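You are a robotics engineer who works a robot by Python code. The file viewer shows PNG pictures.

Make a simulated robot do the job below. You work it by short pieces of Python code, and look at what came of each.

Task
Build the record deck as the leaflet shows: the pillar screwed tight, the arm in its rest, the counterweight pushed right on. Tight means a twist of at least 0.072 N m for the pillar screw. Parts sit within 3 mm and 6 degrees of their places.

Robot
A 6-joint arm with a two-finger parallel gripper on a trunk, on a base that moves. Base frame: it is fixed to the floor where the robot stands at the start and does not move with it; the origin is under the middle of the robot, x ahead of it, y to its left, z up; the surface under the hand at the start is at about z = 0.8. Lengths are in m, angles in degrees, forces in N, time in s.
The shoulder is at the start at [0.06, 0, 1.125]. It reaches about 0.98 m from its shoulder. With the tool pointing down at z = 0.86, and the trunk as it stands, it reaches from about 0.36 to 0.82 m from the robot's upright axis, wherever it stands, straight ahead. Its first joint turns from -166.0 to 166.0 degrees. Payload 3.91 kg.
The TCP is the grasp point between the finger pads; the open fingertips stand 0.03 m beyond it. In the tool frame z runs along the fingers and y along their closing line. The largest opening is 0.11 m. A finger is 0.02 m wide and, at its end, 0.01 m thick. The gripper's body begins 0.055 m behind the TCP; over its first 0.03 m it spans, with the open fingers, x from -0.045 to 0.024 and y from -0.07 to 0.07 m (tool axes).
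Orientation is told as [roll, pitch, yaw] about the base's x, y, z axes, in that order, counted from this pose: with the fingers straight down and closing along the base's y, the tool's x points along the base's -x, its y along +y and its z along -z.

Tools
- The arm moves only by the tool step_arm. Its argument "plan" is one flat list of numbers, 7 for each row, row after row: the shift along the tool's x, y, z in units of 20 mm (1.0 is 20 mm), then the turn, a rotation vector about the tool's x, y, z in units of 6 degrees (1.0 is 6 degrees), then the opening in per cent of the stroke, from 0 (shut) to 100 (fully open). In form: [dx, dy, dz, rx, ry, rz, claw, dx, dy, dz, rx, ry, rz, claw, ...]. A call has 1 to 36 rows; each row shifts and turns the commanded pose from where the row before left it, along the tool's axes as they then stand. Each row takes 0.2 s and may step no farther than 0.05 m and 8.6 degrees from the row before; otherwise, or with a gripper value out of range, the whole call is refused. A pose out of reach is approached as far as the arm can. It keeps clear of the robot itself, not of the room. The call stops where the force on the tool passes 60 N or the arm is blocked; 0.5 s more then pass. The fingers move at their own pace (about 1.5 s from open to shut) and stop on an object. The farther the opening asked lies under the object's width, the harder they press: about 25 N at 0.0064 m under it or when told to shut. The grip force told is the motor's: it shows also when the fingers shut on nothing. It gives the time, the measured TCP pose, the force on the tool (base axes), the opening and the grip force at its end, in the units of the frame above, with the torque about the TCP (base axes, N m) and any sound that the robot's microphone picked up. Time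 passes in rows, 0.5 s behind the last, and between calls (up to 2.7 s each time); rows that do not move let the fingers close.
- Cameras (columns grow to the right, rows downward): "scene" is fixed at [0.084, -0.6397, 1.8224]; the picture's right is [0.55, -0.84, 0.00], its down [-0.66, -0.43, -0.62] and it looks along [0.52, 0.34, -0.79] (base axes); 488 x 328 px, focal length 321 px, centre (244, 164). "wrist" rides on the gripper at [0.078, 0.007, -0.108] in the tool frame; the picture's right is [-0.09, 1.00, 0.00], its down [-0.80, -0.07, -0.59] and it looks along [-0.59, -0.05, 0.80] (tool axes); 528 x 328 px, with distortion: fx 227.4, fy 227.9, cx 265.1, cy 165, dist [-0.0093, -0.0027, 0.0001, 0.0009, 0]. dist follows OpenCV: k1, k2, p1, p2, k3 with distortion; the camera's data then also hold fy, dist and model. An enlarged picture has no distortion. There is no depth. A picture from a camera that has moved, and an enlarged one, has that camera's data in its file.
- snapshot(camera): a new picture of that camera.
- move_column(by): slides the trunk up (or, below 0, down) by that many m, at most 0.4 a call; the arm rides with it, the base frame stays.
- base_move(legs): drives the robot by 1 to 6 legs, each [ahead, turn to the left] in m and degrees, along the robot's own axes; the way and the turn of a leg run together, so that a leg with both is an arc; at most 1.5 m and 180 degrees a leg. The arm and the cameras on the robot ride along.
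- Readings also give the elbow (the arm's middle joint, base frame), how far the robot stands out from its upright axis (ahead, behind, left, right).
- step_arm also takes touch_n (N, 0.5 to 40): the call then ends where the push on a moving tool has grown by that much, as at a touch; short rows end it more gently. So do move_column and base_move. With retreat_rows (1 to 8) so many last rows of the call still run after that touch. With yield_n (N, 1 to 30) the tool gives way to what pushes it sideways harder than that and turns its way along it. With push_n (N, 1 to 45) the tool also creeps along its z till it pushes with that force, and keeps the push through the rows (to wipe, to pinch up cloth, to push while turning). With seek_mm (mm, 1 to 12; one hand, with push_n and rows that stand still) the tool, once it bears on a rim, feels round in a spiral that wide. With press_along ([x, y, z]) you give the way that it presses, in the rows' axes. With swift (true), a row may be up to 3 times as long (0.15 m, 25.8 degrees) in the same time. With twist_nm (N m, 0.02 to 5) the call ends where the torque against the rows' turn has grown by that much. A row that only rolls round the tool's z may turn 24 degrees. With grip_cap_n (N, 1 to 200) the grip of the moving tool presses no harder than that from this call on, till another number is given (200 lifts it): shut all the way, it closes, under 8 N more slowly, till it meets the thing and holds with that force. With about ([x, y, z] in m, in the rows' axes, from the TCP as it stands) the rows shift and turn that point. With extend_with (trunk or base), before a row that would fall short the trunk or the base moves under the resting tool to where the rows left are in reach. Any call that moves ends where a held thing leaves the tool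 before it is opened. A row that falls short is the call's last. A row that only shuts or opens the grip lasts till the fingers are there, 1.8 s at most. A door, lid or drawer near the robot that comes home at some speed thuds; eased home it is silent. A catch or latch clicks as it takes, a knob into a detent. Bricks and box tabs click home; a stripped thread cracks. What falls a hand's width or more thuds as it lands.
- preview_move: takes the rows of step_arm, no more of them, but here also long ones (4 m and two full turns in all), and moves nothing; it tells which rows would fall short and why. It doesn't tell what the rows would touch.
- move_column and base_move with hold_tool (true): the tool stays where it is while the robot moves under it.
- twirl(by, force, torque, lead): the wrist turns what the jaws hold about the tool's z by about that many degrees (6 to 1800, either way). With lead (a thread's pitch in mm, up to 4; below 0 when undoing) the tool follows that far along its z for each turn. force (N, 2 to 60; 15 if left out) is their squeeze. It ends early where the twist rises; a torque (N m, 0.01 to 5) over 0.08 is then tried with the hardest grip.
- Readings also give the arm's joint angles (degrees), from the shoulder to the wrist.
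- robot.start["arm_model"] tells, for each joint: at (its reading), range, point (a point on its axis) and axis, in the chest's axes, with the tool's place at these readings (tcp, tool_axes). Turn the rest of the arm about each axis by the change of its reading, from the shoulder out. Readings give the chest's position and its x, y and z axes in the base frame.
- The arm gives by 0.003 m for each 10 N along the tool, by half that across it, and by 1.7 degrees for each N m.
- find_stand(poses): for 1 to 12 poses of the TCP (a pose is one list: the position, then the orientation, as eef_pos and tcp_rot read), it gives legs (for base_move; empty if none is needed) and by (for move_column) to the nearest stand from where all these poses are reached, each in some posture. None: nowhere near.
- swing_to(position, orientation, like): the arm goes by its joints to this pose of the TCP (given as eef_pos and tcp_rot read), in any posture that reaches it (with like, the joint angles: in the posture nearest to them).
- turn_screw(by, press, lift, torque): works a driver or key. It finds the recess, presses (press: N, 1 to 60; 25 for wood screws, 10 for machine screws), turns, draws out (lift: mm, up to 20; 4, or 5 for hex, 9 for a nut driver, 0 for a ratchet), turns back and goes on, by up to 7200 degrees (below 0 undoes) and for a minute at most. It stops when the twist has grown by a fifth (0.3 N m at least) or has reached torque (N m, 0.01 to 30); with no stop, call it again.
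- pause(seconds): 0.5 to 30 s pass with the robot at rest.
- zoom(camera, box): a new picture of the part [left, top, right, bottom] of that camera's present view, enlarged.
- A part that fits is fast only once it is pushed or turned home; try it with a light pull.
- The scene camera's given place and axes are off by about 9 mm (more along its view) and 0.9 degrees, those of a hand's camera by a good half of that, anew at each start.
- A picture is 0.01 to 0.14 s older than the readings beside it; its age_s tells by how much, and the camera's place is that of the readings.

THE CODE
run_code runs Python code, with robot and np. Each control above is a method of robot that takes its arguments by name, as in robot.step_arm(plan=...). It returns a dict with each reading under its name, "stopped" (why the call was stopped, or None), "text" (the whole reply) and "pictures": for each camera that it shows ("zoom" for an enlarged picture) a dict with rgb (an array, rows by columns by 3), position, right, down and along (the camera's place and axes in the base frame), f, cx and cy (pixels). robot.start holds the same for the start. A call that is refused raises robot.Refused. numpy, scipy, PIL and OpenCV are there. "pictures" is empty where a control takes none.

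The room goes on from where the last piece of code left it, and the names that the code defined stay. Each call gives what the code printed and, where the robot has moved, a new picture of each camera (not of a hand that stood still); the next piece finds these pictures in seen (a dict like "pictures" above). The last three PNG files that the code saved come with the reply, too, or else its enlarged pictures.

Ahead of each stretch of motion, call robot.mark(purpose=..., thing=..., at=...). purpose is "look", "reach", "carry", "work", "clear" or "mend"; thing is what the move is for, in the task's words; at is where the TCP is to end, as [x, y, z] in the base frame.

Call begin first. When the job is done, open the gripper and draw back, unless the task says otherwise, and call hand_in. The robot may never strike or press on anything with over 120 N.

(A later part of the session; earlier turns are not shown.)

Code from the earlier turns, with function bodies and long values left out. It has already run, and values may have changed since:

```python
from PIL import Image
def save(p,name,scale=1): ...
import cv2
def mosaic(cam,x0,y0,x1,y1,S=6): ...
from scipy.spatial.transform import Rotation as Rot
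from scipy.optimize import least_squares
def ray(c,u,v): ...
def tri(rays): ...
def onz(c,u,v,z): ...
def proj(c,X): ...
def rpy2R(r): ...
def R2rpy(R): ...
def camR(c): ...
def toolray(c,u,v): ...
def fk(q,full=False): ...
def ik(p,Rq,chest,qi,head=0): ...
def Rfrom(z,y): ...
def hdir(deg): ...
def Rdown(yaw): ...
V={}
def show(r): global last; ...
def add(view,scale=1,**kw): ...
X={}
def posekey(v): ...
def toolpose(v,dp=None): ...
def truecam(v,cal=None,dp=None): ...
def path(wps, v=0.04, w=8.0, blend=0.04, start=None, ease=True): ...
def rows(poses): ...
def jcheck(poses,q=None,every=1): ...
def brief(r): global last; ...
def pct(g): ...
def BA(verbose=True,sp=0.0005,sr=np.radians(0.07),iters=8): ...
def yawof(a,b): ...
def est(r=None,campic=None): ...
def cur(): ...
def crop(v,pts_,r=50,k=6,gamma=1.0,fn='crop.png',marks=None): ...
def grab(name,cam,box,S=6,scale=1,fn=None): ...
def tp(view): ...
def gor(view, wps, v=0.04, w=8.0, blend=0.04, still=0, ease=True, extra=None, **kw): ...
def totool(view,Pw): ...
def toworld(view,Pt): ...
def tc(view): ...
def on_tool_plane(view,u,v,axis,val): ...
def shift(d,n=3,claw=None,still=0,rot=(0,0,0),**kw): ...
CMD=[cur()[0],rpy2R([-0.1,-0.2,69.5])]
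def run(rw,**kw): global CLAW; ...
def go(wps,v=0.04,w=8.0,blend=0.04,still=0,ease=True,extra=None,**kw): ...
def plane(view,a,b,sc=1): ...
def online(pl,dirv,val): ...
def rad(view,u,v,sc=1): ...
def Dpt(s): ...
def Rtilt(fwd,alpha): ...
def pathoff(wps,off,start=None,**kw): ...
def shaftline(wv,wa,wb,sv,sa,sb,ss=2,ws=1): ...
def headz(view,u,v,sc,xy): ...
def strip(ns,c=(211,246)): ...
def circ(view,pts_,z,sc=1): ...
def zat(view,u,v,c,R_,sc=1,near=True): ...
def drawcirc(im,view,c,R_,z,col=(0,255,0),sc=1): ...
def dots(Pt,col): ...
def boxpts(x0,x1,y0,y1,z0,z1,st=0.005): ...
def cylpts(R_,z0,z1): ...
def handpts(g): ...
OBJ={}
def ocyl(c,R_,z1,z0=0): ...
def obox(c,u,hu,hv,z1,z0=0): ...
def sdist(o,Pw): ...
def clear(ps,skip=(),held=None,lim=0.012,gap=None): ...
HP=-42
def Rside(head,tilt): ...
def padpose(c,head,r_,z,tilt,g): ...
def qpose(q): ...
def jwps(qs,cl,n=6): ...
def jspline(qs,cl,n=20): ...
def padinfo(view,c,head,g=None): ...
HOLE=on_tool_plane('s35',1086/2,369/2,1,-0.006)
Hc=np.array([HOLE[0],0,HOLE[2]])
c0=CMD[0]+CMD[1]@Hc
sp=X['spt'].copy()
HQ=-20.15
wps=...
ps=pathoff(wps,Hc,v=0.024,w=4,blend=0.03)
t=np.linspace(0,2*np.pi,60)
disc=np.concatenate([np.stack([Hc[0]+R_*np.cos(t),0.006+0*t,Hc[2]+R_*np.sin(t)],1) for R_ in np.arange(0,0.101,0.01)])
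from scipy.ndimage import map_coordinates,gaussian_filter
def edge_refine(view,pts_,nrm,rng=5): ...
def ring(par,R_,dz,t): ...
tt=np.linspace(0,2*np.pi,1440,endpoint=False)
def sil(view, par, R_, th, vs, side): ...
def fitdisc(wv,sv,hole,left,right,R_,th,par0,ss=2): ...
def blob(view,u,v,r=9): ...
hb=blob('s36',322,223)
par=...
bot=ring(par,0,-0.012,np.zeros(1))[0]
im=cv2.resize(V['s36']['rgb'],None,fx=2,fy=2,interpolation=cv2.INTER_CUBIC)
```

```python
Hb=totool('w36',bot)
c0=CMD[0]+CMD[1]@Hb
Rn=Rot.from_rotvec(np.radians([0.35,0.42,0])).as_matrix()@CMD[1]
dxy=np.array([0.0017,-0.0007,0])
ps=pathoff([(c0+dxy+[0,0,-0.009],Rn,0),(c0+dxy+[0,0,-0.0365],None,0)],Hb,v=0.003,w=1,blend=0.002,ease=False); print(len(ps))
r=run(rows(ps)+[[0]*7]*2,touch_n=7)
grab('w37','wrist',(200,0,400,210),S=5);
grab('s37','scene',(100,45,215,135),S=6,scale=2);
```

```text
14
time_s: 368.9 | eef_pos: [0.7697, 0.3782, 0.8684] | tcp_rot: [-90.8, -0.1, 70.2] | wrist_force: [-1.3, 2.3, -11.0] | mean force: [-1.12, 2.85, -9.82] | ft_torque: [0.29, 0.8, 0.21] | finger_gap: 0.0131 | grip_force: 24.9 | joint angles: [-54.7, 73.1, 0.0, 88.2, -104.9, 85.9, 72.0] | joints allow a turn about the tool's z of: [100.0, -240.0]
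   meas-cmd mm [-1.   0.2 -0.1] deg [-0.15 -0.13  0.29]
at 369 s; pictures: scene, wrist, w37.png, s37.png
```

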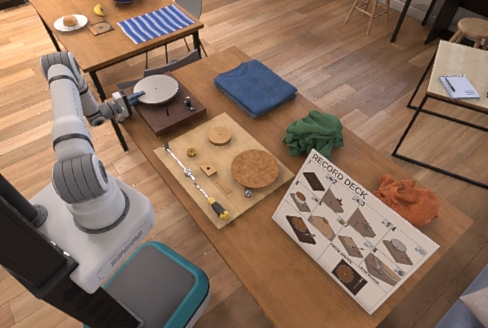

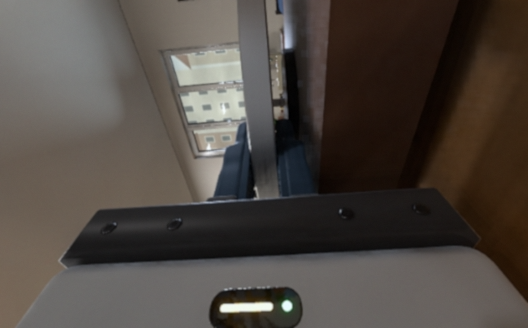

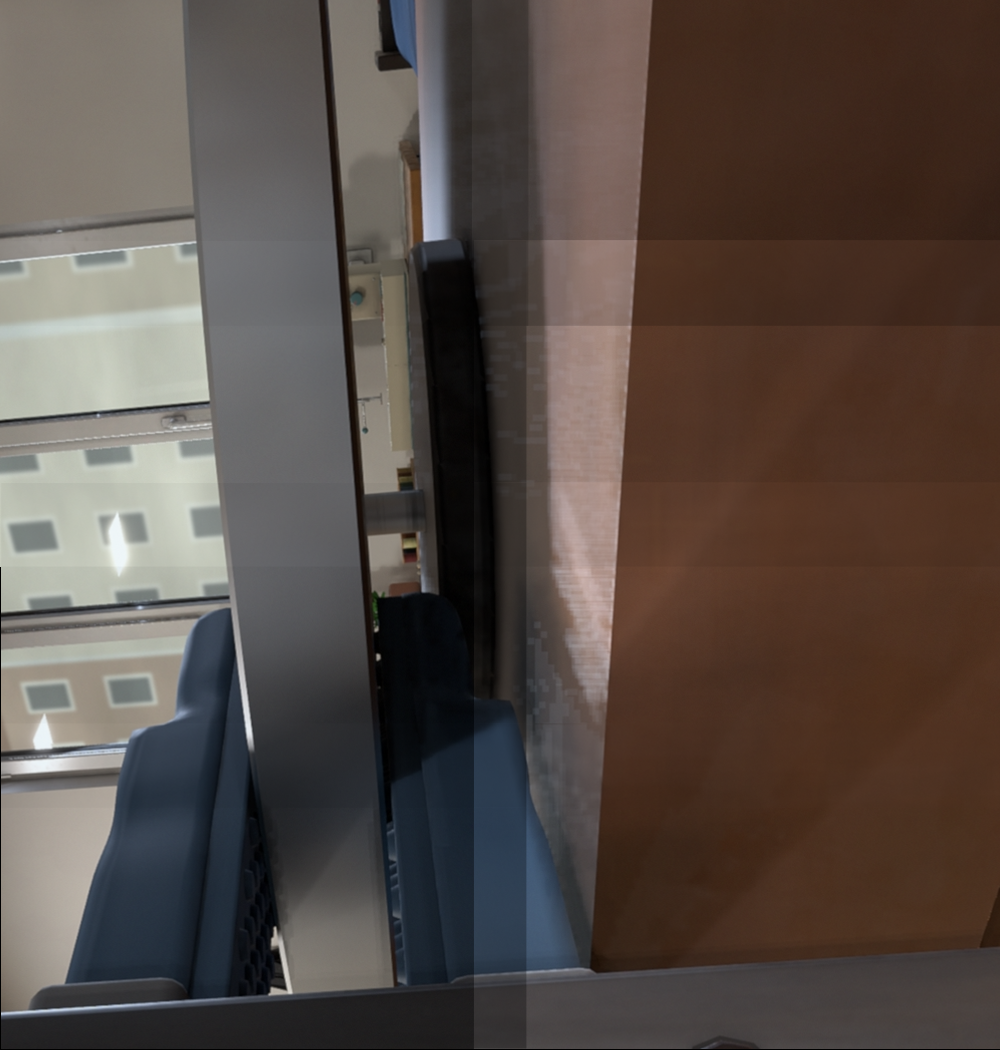

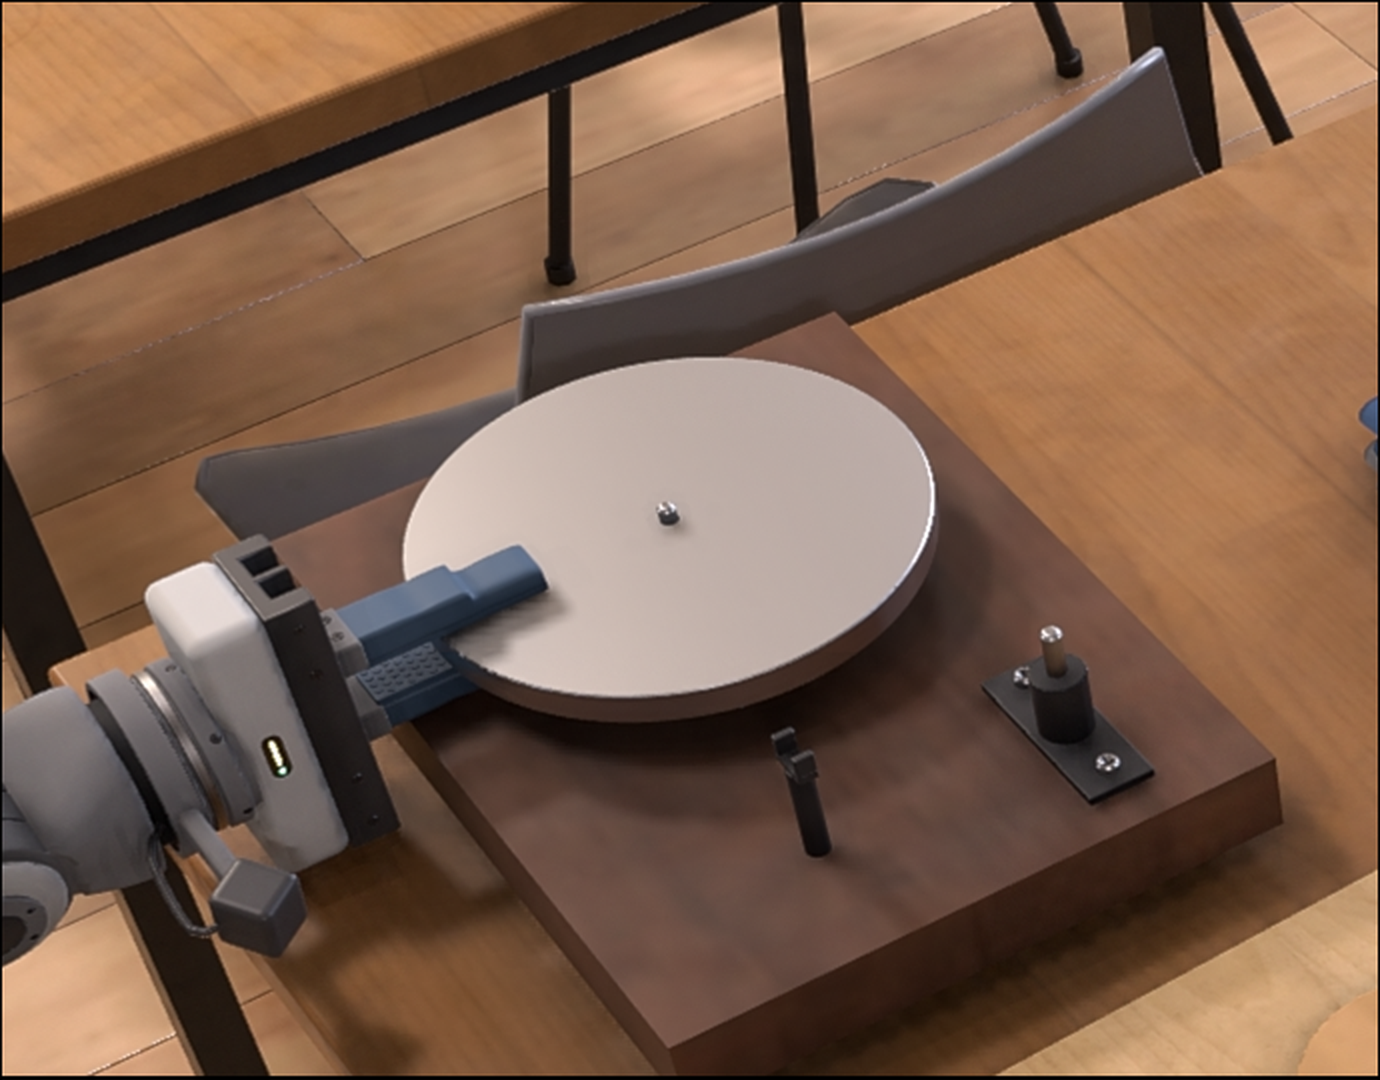

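```python
p,Rq=CMD[0].copy(),CMD[1].copy()
SP=np.array([0.8492,0.3502,0.8829])
padinfo('w37',SP,HQ)
CLAW=pct(0.012)
ps=[(p,Rq,0),(p+[0,0,0.001],Rq,pct(0.012)),(p+[0,0,0.002],Rq,pct(0.016)),(p+[0,0,0.003],Rq,pct(0.020))]
CLAW=pct(0.020)
w2=[padpose(SP,HQ,0.062,0.8617,0,0.021),padpose(SP,HQ,0.078,0.8605,3.5,0.022),padpose(SP,HQ,0.092,0.859,7,0.022),padpose(SP,HQ,0.108,0.8585,8,0.022),padpose(SP,HQ,0.128,0.861,8,0.024)]
ps+=path(w2,start=ps[-1][:2],v=0.005,w=1.2,blend=0.003,ease=False)[1:]
print(len(ps)); clear(ps[3:],skip=('platter',))
robot.mark(purpose='clear',thing='platter',at=ps[-1][0].tolist())
CLAW=0
r=run(rows(ps)+[[0]*6+[ps[-1][2]]])
grab('w38','wrist',(150,0,400,210),S=5);
grab('s38','scene',(100,45,215,135),S=6,scale=2);
```

```text
pad tip r 0.0544 lateral 0.0007 z 0.862 tilt -0.8 TCP [0.7696 0.3785 0.8682]
19
clearances: {('f+', 'plinth'): (0.2, 0), ('f+', 'sub'): (11.8, 0)}
time_s: 374.7 | eef_pos: [0.7025, 0.404, 0.8773] | tcp_rot: [-82.0, 0.1, 70.0] | wrist_force: [-0.2, -0.4, 0.2] | ft_torque: [0.04, -0.02, -0.02] | finger_gap: 0.0238 | grip_force: 0.1 | joint angles: [-62.0, 67.2, 0.0, 94.3, -95.0, 79.9, 71.3] | joints allow a turn about the tool's z of: [100.0, -240.0]
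   meas-cmd mm [-0.4 -0.1  0.2] deg [-0.09  0.03  0.13]
at 375 s; pictures: scene, wrist, w38.png, s38.png
```

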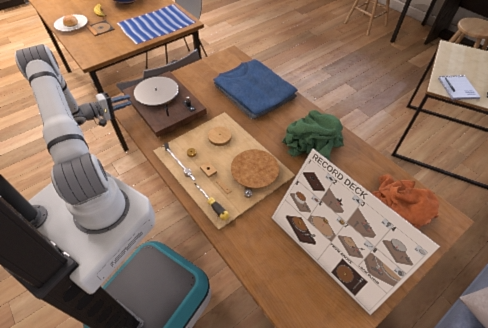

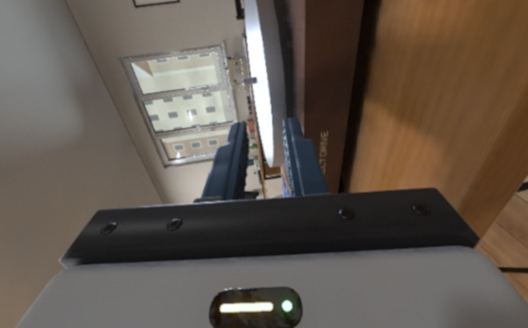

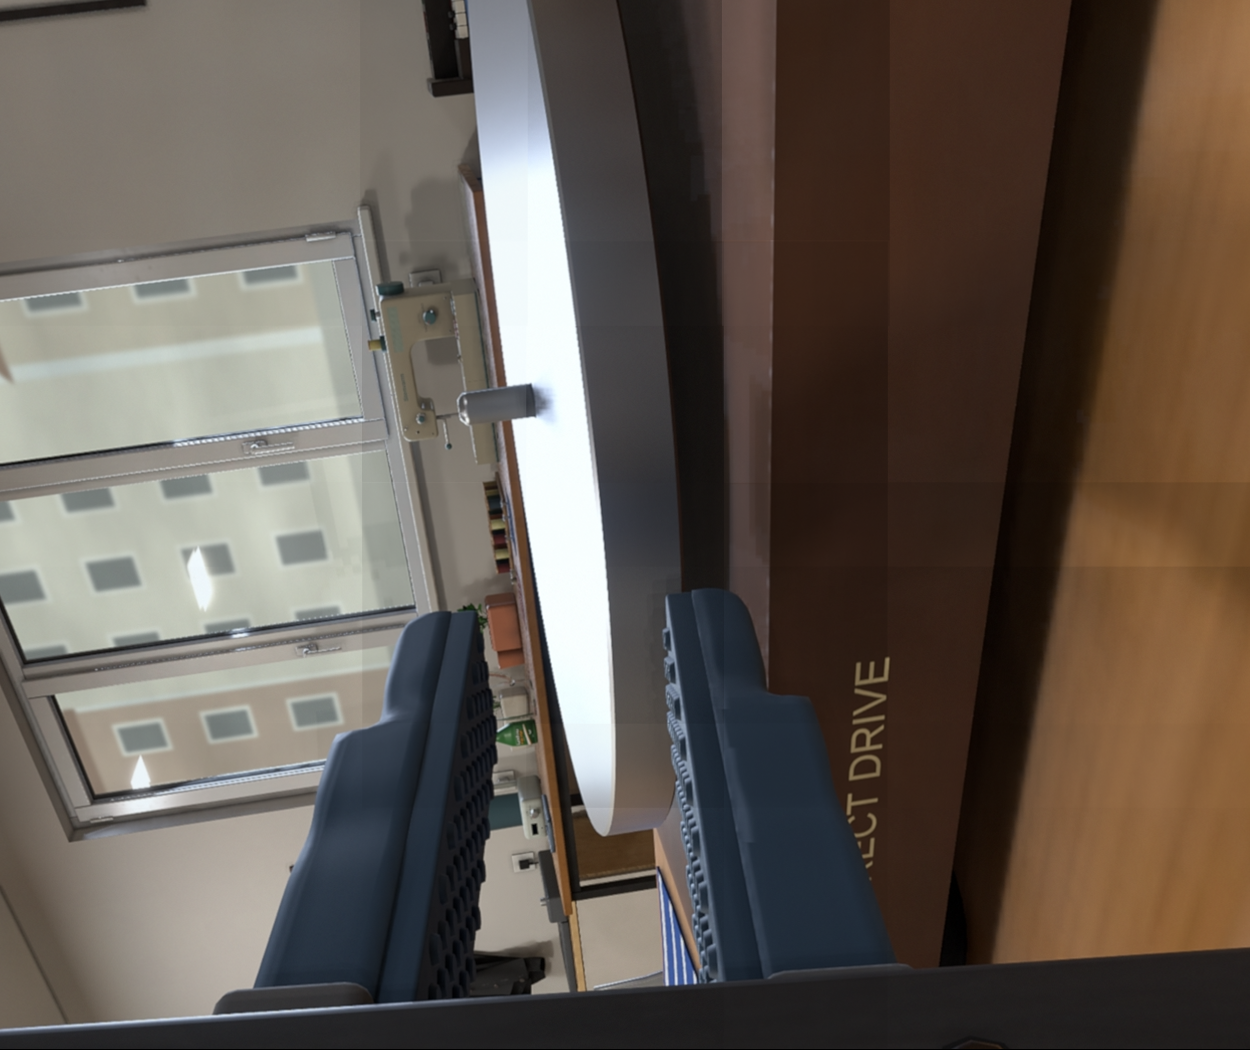

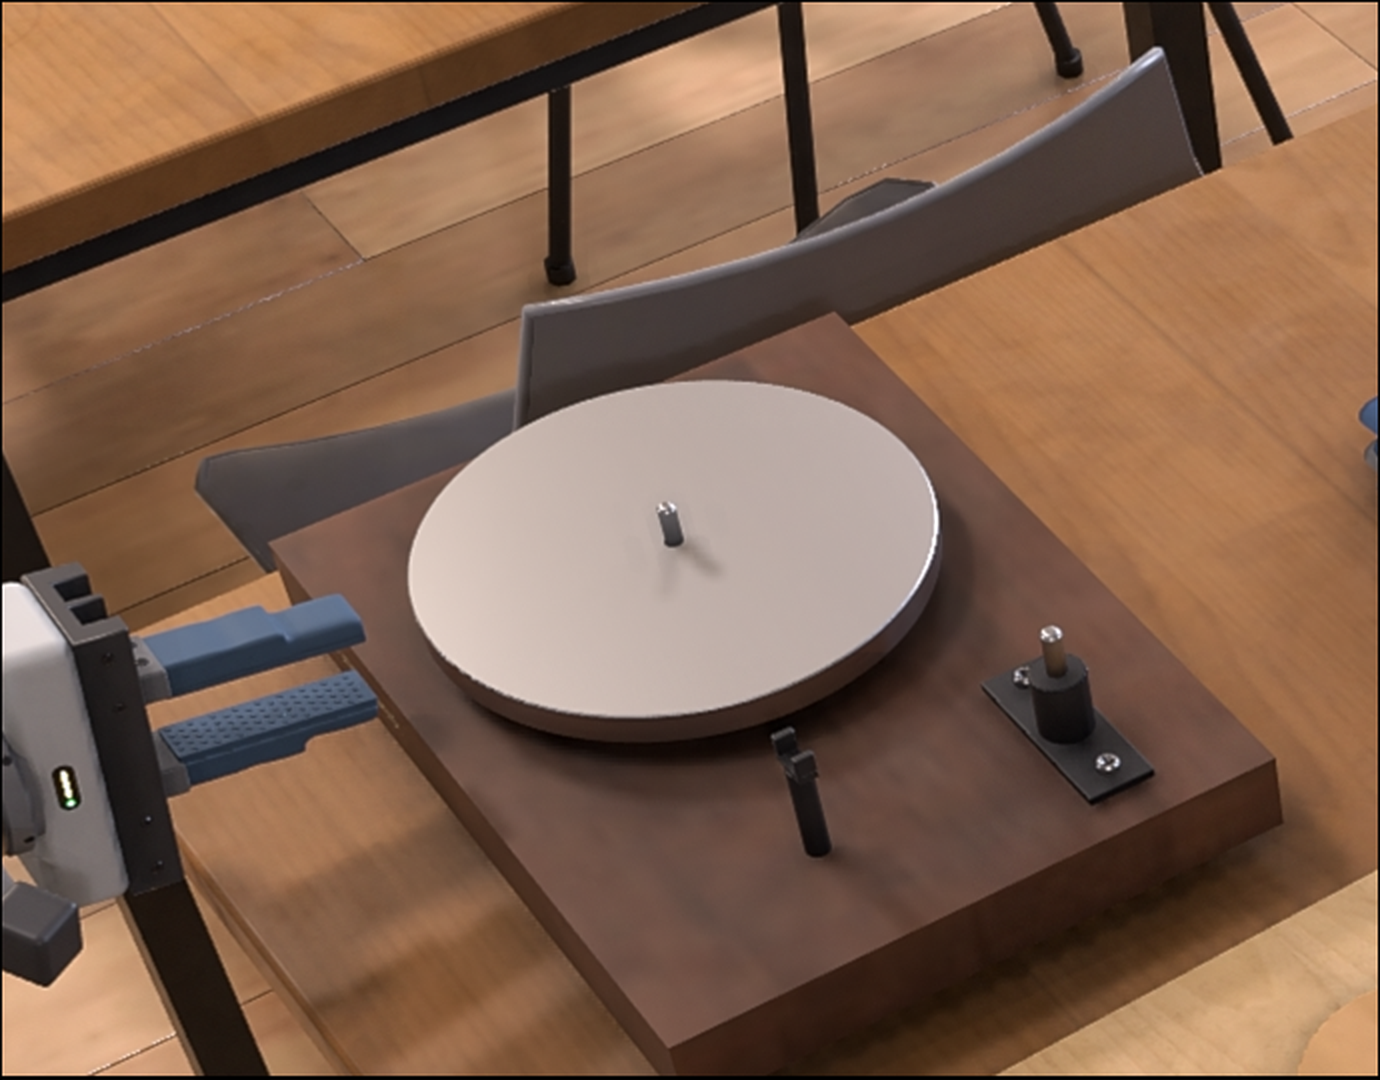

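```python
add('w38',1,spt=(461,408)); BA(['spt'])
print('platter rim top/bottom',zat('w38',588,400,X['spt'],0.1),zat('w38',674,400,X['spt'],0.1),zat('w38',545,100,X['spt'],0.1),zat('w38',637,100,X['spt'],0.1), 'centre',headz('w38',531,401,1,X['spt']))
OBJ['platter']=ocyl(X['spt'],0.1,0.865,0.853); OBJ['pstand']=ocyl(X['plat'],0.05,0.833); OBJ['mstand']=ocyl(X['mat'],0.05,0.827)
HM=-80; gM=0.078; MC=X['mat'].copy()
p=CMD[0].copy()
wpsA=[(p-hdir(HQ)*0.02+[0,-0.015,0.07],Rside(-24,14),30),([0.69,0.15,0.985],Rside(-50,22),50),([0.712,-0.085,0.94],Rside(HM,22),pct(gM)),padpose(MC,HM,0.108,0.842,20,gM)]
psA=path(wpsA,start=tuple(CMD),v=0.035,w=6,blend=0.04); print(len(psA)); Q=jcheck(psA); clear(psA,lim=0.02)
c_=CLAW; CLAW=pct(gM)
wpsB=[padpose(MC,HM,0.103,0.8205,17,gM),padpose(MC,HM,0.074,0.8203,12,gM)]
psB=path(wpsB,start=psA[-1][:2],v=0.005,w=1.5,blend=0.004,ease=False); print(len(psB)); jcheck(psB,Q[-1,:6]); clear(psB); print(psB[-1][0]); CLAW=c_
```

```text
chi2 230 n 273
scene [-5.6793 10.4629 -2.8982] [-0.1108  0.2369 -0.1169]
wrist [-2.3655  0.6126  0.0991] [-0.114  -0.3729  0.0767] sd [0.22 0.15 0.31] [0.05 0.04 0.05] f [0.0095 0.0299 0.0009]
  big w0 pc1 [-0.8  3.9]
  big w2 sb1 [-3.2  5.8]
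  big w31 fRm [-0.3 -5.8]
  big w31 fLm [0.5 6.1]
  big w7b fLp [-4.2 -0.3]
spt [0.8493 0.3504 0.8827] [0.4 0.4 0.4]
platter rim top/bottom 0.8653 0.8528 0.8657 0.8529 centre 0.8665651466655789
22
q min [-62.7  40.7  94.1 -94.9  69.3  66.9   0. ] max [ -7.8  67.3 125.  -79.9  79.9  83.1   0. ] maxstep [4.4 4.7 3.6 3.3 1.5 2.2 0. ] end [ -7.8  55.1 118.4 -89.9  69.9  83.1   0. ]
clearances: {('f+', 'plinth'): (10.6, 0), ('f+', 'mat'): (16.3, 21)}
11
q min [ -7.9  55.1 114.2 -94.2  69.9  83.1   0. ] max [ -5.2  62.7 118.4 -89.9  77.7  86.8   0. ] maxstep [0.5 1.  0.5 0.6 0.9 0.6 0. ] end [ -5.2  62.7 114.2 -94.2  77.7  86.8   0. ]
clearances: {('f+', 'mat'): (2.5, 10), ('f+', 'board'): (3.2, 10), ('f+', 'table'): (9.5, 10)}
[ 0.7233 -0.1599  0.8647]
at 375 s; pictures: none, as the robot has not moved
```

```python
robot.mark(purpose='reach',thing='mat',at=psB[-1][0].tolist())
r=run(rows(psA))
grab('w39','wrist',(150,0,528,210),S=4.5);
padinfo('w39',MC,HM)
```

```text
time_s: 379.2 | eef_pos: [0.7195, -0.1326, 0.8878] | tcp_rot: [-70.0, -0.1, 10.0] | wrist_force: [0.0, 0.3, -0.4] | ft_torque: [0.02, 0.0, 0.02] | finger_gap: 0.078 | grip_force: 0.0 | joint angles: [-7.6, 55.1, 0.0, 118.3, -90.0, 69.9, 83.1] | joints allow a turn about the tool's z of: [90.0, -250.0]
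   meas-cmd mm [ 0.8 -0.4 -0.4] deg [-0.   -0.1  -0.02]
pad tip r 0.1074 lateral -0.0008 z 0.8416 tilt 19.98 TCP [ 0.7193 -0.1331  0.8885]
at 379 s; pictures: scene, wrist, w39.png
```

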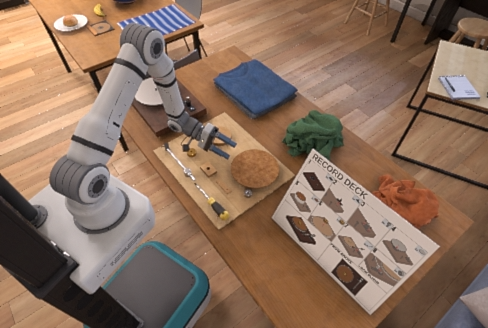

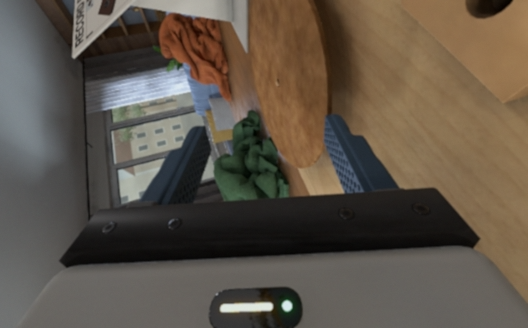

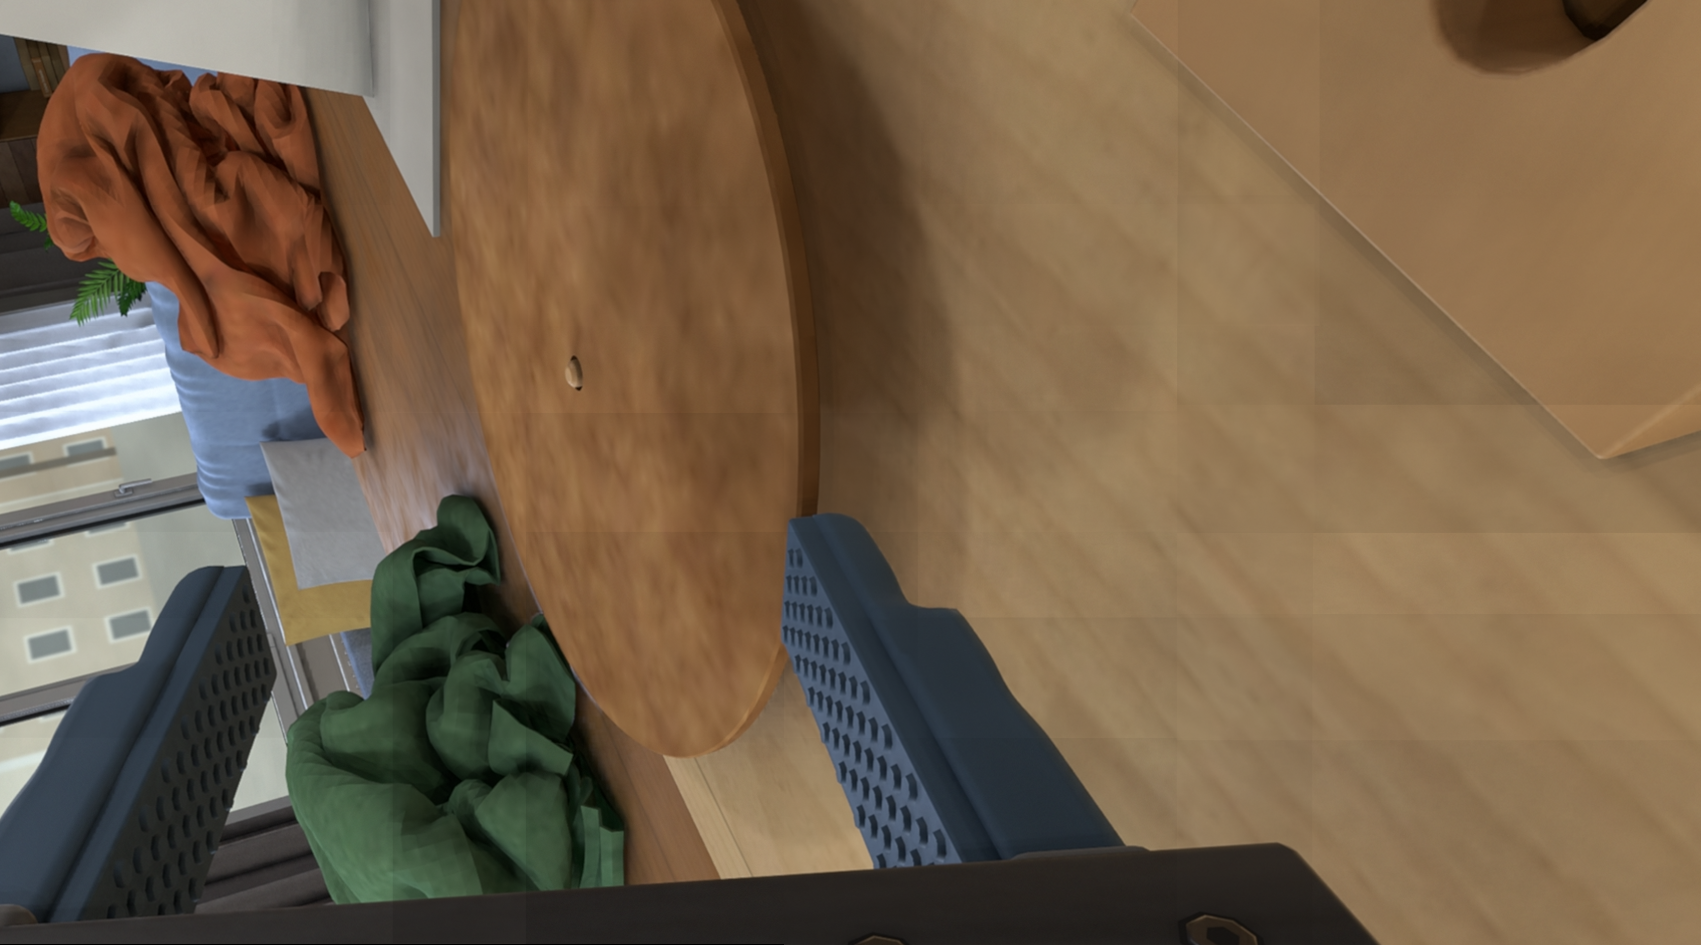

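```python
add('w39',1,mat=(576,373),st2=(1130,14)); BA(['mat']); padinfo('w39',MC,HM)
print('rim',zat('w39',798,400,X['mat'],0.095),zat('w39',820,400,X['mat'],0.095))
psB=path(wpsB,start=tp('w39'),v=0.006,w=1.5,blend=0.004,ease=False)
r=run(rows(psB),touch_n=4)
padinfo(est(),MC,HM)
if not r['stopped']:
    gs=[0.070,0.061,0.052,0.043,0.034,0.025,0.017,0.010,0.006]
    p,Rq=CMD[0].copy(),CMD[1].copy(); ps=[(p.copy(),Rq.copy(),CLAW)]
    for i,g_ in enumerate(gs):
        p=p-hdir(HM)*0.0005-np.array([0,0,0.0007 if i>=5 else 0]); ps.append((p.copy(),Rq.copy(),pct(g_)))
    r=run(rows(ps)+[[0]*7]*2)
grab('w40','wrist',(150,0,450,210),S=5);
grab('s40','scene',(170,105,300,205),S=6,scale=1.8);
```

```text
chi2 231 n 275
scene [-5.75   10.4338 -2.8973] [-0.1097  0.2379 -0.111 ]
wrist [-2.3741  0.6262  0.0884] [-0.1152 -0.3806  0.0854] sd [0.21 0.15 0.28] [0.05 0.04 0.04] f [0.0095 0.0298 0.0009]
  big w0 pc1 [-0.8  3.9]
  big w2 sb1 [-3.2  5.8]
  big w31 fRm [-0.2 -5.8]
  big w31 fLm [0.6 6.1]
  big w7b fLp [-4.2 -0.3]
mat [ 0.7398 -0.2537  0.8304] [0.3 0.2 0.4]
pad tip r 0.1076 lateral -0.001 z 0.8418 tilt 19.96 TCP [ 0.7195 -0.1329  0.8887]
rim 0.8308 0.827
time_s: 381.5 | eef_pos: [0.7231, -0.1597, 0.8646] | tcp_rot: [-77.5, 0.0, 9.8] | wrist_force: [-0.2, 0.3, -0.3] | ft_torque: [0.0, 0.02, 0.01] | finger_gap: 0.078 | grip_force: 0.0 | joint angles: [-5.0, 62.4, 0.0, 114.4, -94.2, 77.3, 86.8] | joints allow a turn about the tool's z of: [80.0, -260.0]
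   meas-cmd mm [ 0.3 -0.4  0. ] deg [ 0.46 -0.04 -0.17]
pad tip r 0.0742 lateral 0.0005 z 0.8202 tilt 12.48 TCP [ 0.7229 -0.1602  0.8648]
time_s: 385.4 | eef_pos: [0.7224, -0.1555, 0.8626] | tcp_rot: [-78.0, -0.1, 9.9] | wrist_force: [1.2, -0.6, 0.3] | mean force: [-0.1, 0.03, -0.14] | ft_torque: [0.04, 0.02, 0.01] | finger_gap: 0.0034 | grip_force: 25.3 | joint angles: [-5.6, 63.1, 0.0, 114.0, -93.6, 77.8, 87.1] | joints allow a turn about the tool's z of: [80.0, -260.0]
   meas-cmd mm [ 0.3 -0.4  0.1] deg [-0.09 -0.16 -0.13]
at 385 s; pictures: scene, wrist, w40.png, s40.png
```

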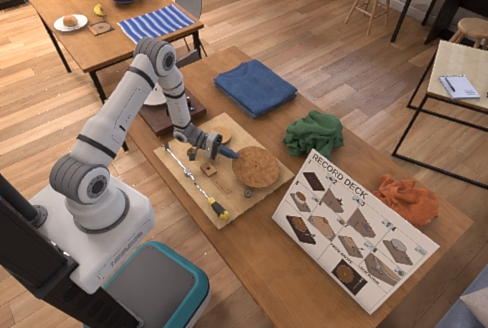

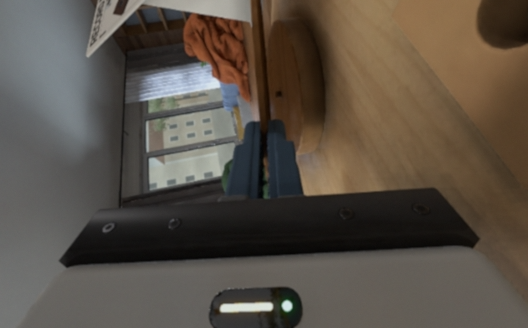

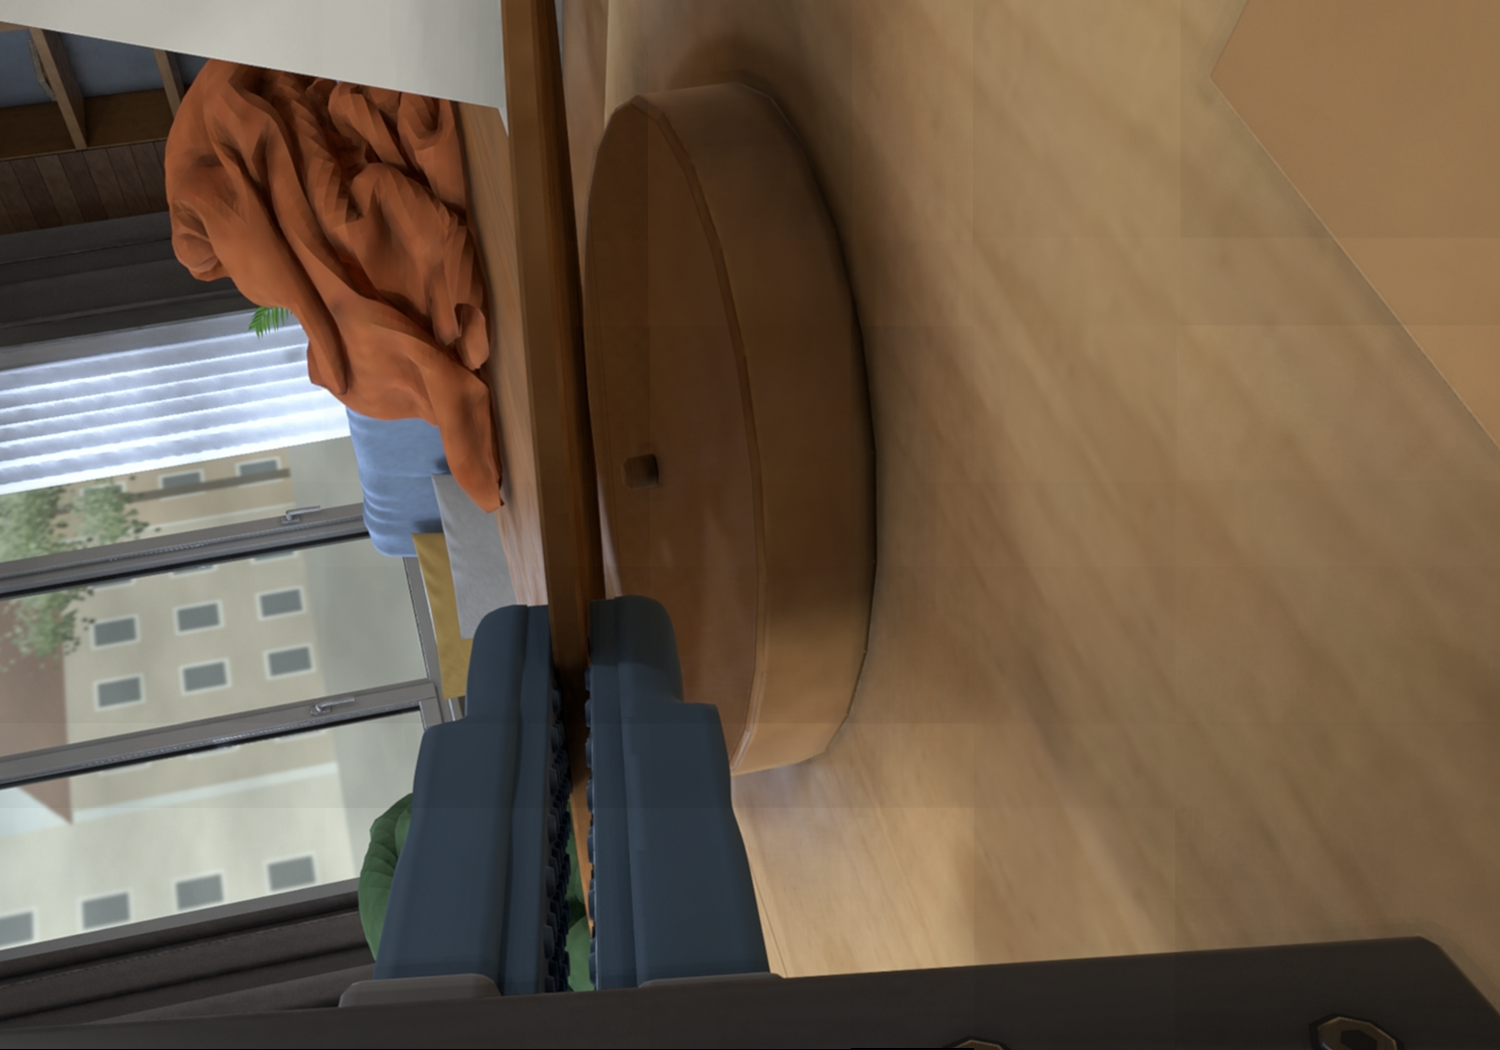

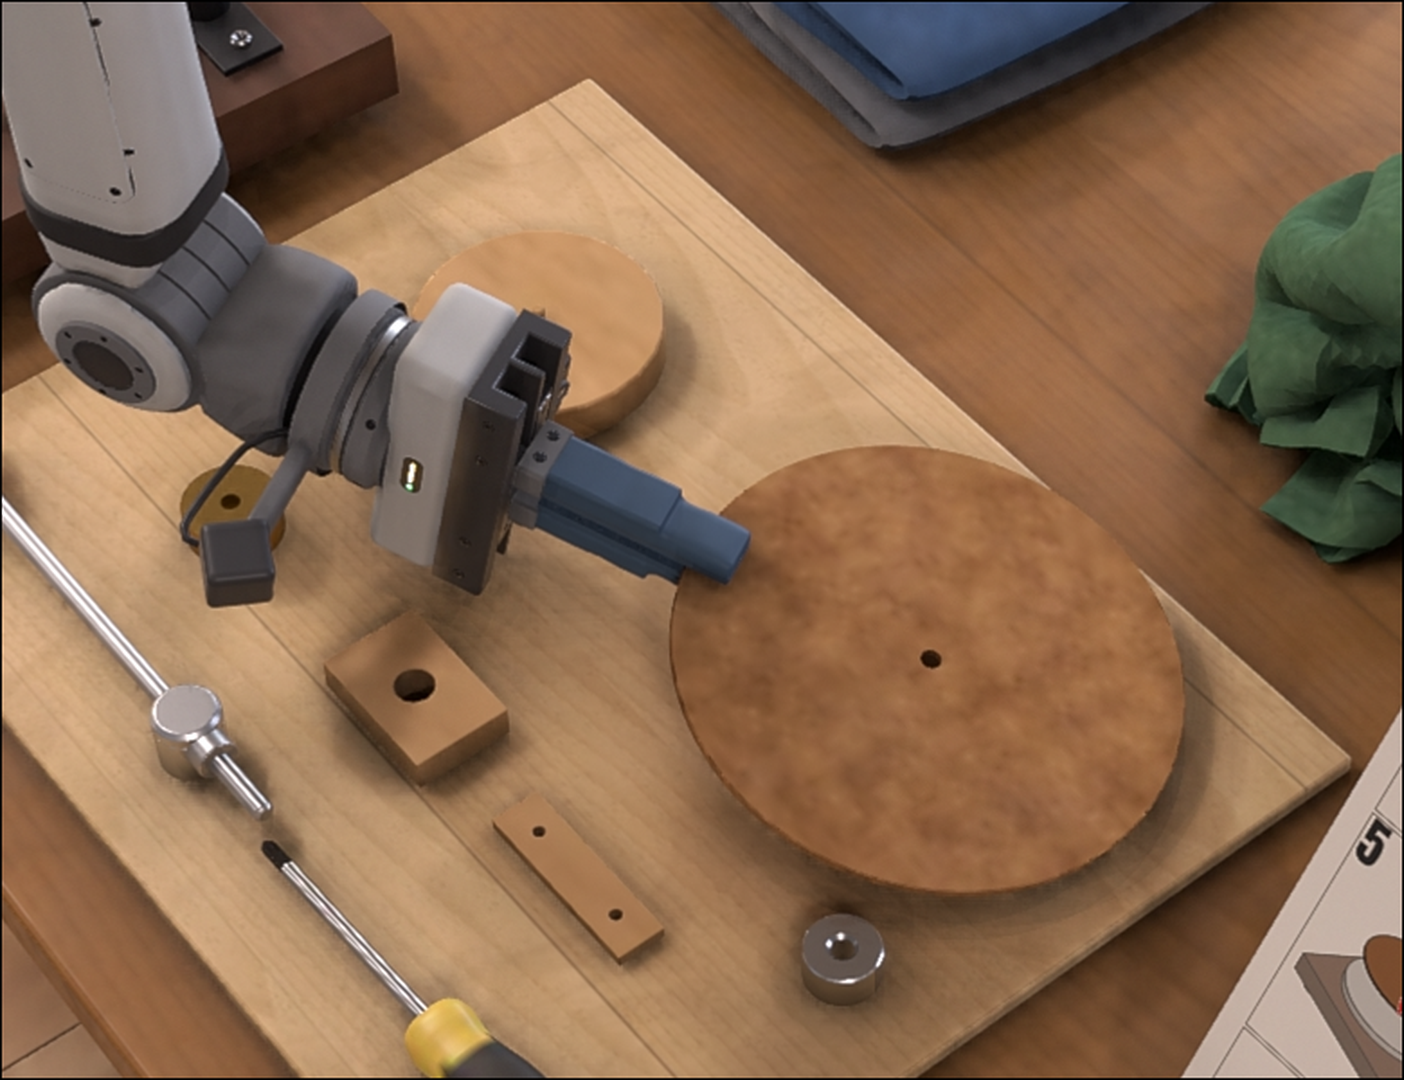

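```python
hb=blob('s40',931/1.8,659/1.8,10); HOLE=on_tool_plane('s40',*hb,1,-0.0019); print(hb*1.8,'hole top in tool',HOLE)
Hc=np.array([HOLE[0],0,HOLE[2]]); c0=CMD[0]+CMD[1]@Hc
wps=[(c0+[0,0.003,0.035],Rside(HM,9),0),(c0+[0.02,0.06,0.115],Rside(HM+6,4),0),([SP[0]-0.01,SP[1]-0.03,0.955],Rside(HQ-3,2.5),0),([SP[0],SP[1],0.895],Rside(HQ,2.5),0)]
ps=pathoff(wps,Hc,v=0.032,w=5,blend=0.035); print(len(ps)); jcheck(ps)
t=np.linspace(0,2*np.pi,60); disc=np.concatenate([np.stack([Hc[0]+R_*np.cos(t),0.002+0*t,Hc[2]+R_*np.sin(t)],1) for R_ in np.arange(0.005,0.096,0.01)])
clear(ps[2:],skip=('mat',),held=disc,gap=0.0034,lim=0.02)
```

```text
[930.9307 659.2755] hole top in tool [-0.0013 -0.0019  0.1062]
26
q min [ -57.1   52.4   92.8 -101.3   77.7   69.7    0. ] max [ -5.8  67.4 120.8 -89.1  86.8  87.    0. ] maxstep [3.7 3.4 3.1 1.5 1.8 1.5 0. ] end [ -57.1   67.4   92.8 -101.3   83.3   70.5    0. ]
clearances: {('held', 'spindle'): (9.9, 23), ('f+', 'platter'): (18.2, 23)}
at 385 s; pictures: none, as the robot has not moved
```

```python
robot.mark(purpose='carry',thing='mat',at=[0.75,0.387,0.88])
r=run(rows(ps)+[[0]*7])
grab('w41','wrist',(200,0,400,210),S=6);
grab('s41','scene',(100,45,215,135),S=6,scale=2);
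```

```text
time_s: 390.9 | eef_pos: [0.748, 0.3859, 0.8994] | tcp_rot: [-87.5, 0.0, 69.9] | wrist_force: [-0.7, -0.7, -0.4] | ft_torque: [0.02, 0.03, 0.02] | finger_gap: 0.0034 | grip_force: 25.2 | joint angles: [-57.1, 67.3, 0.0, 93.1, -101.2, 83.4, 70.8] | joints allow a turn about the tool's z of: [100.0, -240.0]
   meas-cmd mm [-1.7 -0.2 -0.2] deg [ 0.01 -0.01  0.02]
at 391 s; pictures: scene, wrist, w41.png, s41.png
```

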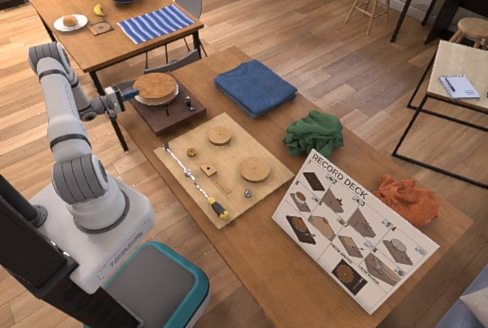

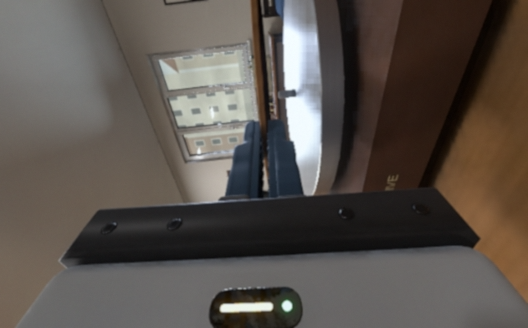

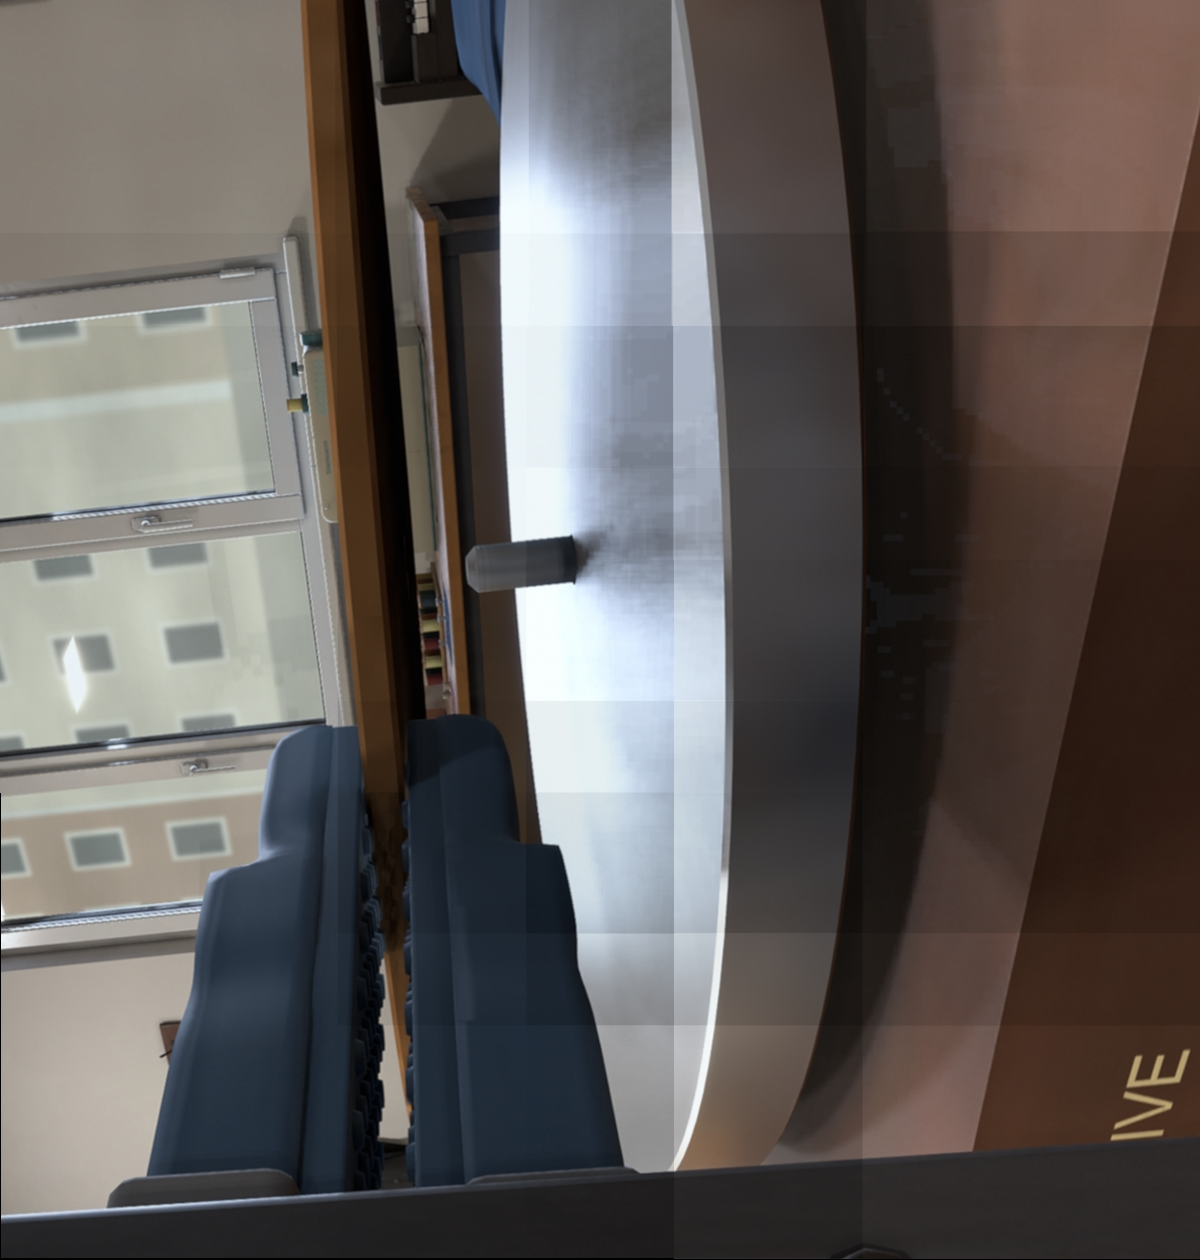

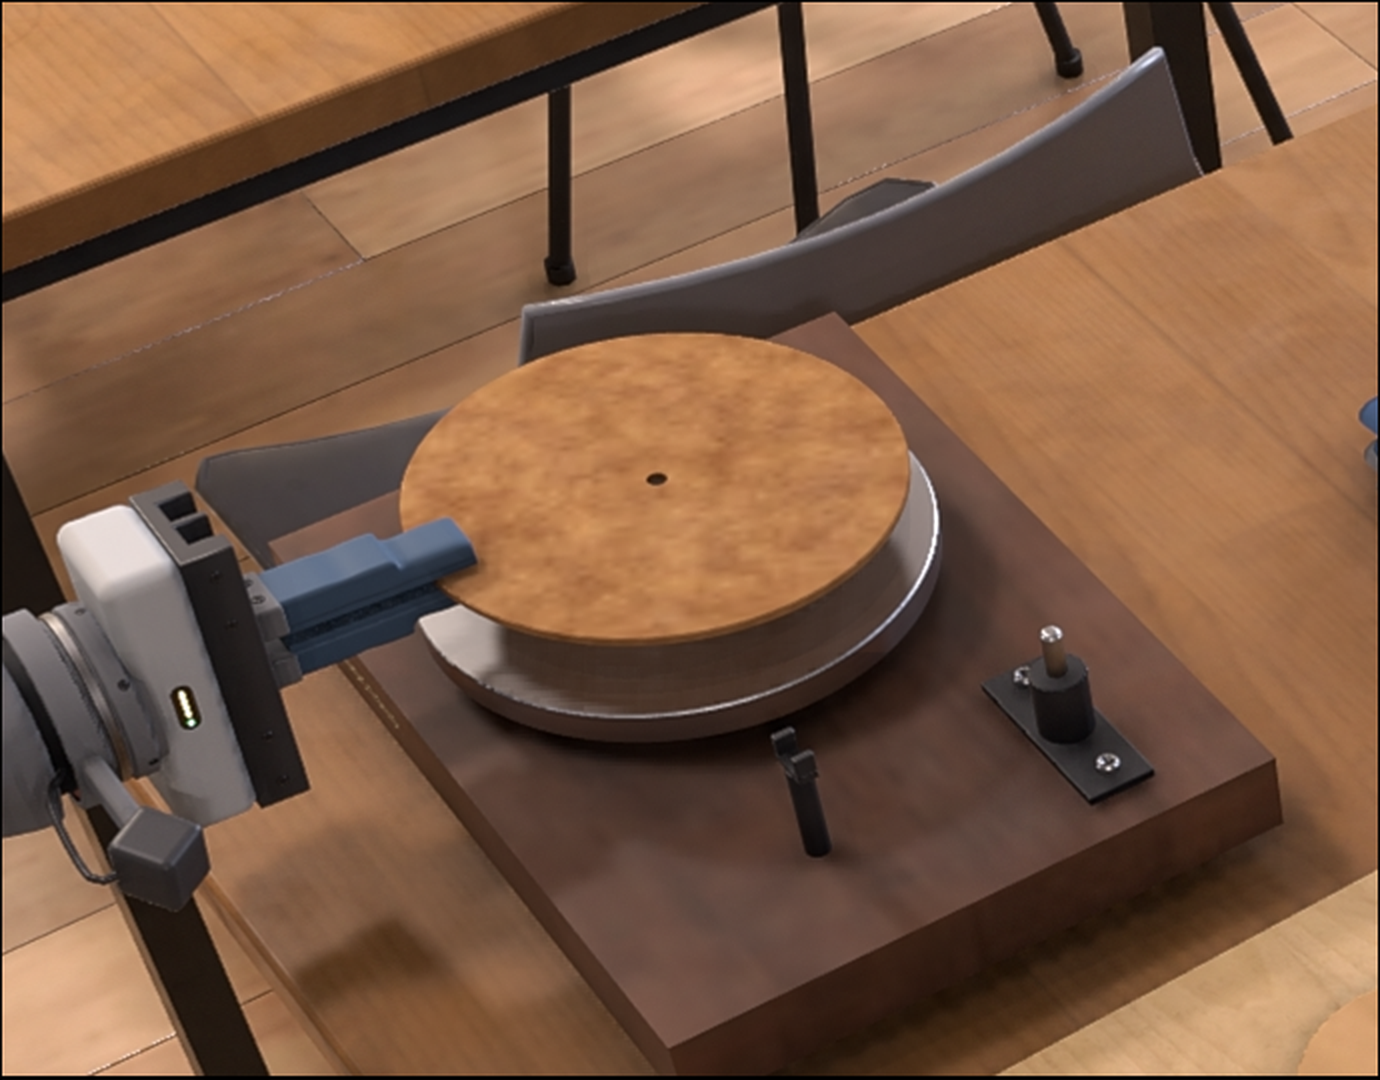

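```python
add('w41',1,spt=(467,569)); BA(['spt'])
hb=blob('s41',328,239); print(hb*2)
par=fitdisc('w41','s41',hb*2,[(302,30),(311,170),(323,310),(331,400),(344,580),(352,680)],[(368,20),(378,140),(391,280),(402,420),(411,540),(423,690)],0.0945,0.004,np.r_[SP[:2],0.897,0.015,0.04])
print('top centre',par[:3],'tilt deg',np.degrees(par[3:]),'in tool',totool('w41',par[:3]))
bot=ring(par,0,-0.004,np.zeros(1))[0]
# spindle axis as the scene camera sees it, from the seated platter's outline
def outline_centre(view,c,R_,z,t0,t1):
    t=np.radians(np.arange(t0,t1,4.)); c=np.array([c[0],c[1],z]); Pw=c+R_*np.stack([np.cos(t),np.sin(t),0*t],1); q=proj(tc(view),Pw); n=q-proj(tc(view),c+(Pw-c)*0.99); 
    tg=np.gradient(q,axis=0); n=np.stack([tg[:,1],-tg[:,0]],1); n/=np.linalg.norm(n,axis=1)[:,None]
    e,s_=edge_refine(view,q,n,3); return circ(view,e,z)
print('platter outline',outline_centre('s38',SP,0.1,0.8647,0,360)[0], 'mat outline',outline_centre('s41',par,0.095,par[2],0,360)[0])
print('bottom hole',bot,'offset to spindle',X['spt']-bot)
im=V['w41']['rgb'][480:660,350:500]; im=cv2.resize((255*(im/255.)**0.4).astype(np.uint8),None,fx=6,fy=6,interpolation=cv2.INTER_CUBIC)
for Pw in (bot,X['spt'],np.r_[X['spt'][:2],bot[2]]):
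    u,v=(proj(tc('w41'),Pw)-[350,480])*6; cv2.drawMarker(im,(int(u),int(v)),(0,255,0),cv2.MARKER_CROSS,9,1)
Image.fromarray(im).save('c1.png')
```

```text
chi2 232 n 276
scene [-5.7552 10.4187 -2.9101] [-0.1089  0.2374 -0.1098]
wrist [-2.376   0.6247  0.0843] [-0.1147 -0.3803  0.0857] sd [0.21 0.15 0.28] [0.05 0.04 0.04] f [0.0095 0.0298 0.0009]
  big w0 pc1 [-0.8  3.9]
  big w2 sb1 [-3.2  5.8]
  big w31 fRm [-0.2 -5.8]
  big w31 fLm [0.6 6.1]
  big w7b fLp [-4.1 -0.3]
spt [0.8493 0.3503 0.8828] [0.4 0.3 0.3]
[656.729  479.0898]
resid [-0.1 -0.1  0.3  0.5  0.4 -4.1  0.1  2.9  0.3  0.8  0.2 -0.3 -0.5 -0.5]
sd mm/deg [0.3024 0.3218 0.0987 0.1197 0.0534]
top centre [0.8472 0.3489 0.8967] tilt deg [1.0429 2.2199] in tool [ 0.     -0.0021  0.1063]
platter outline [0.8495 0.3508 0.1002] mat outline [0.8465 0.3489 0.0937]
bottom hole [0.847  0.349  0.8927] offset to spindle [ 0.0023  0.0013 -0.0099]
at 391 s; pictures: c1.png
```

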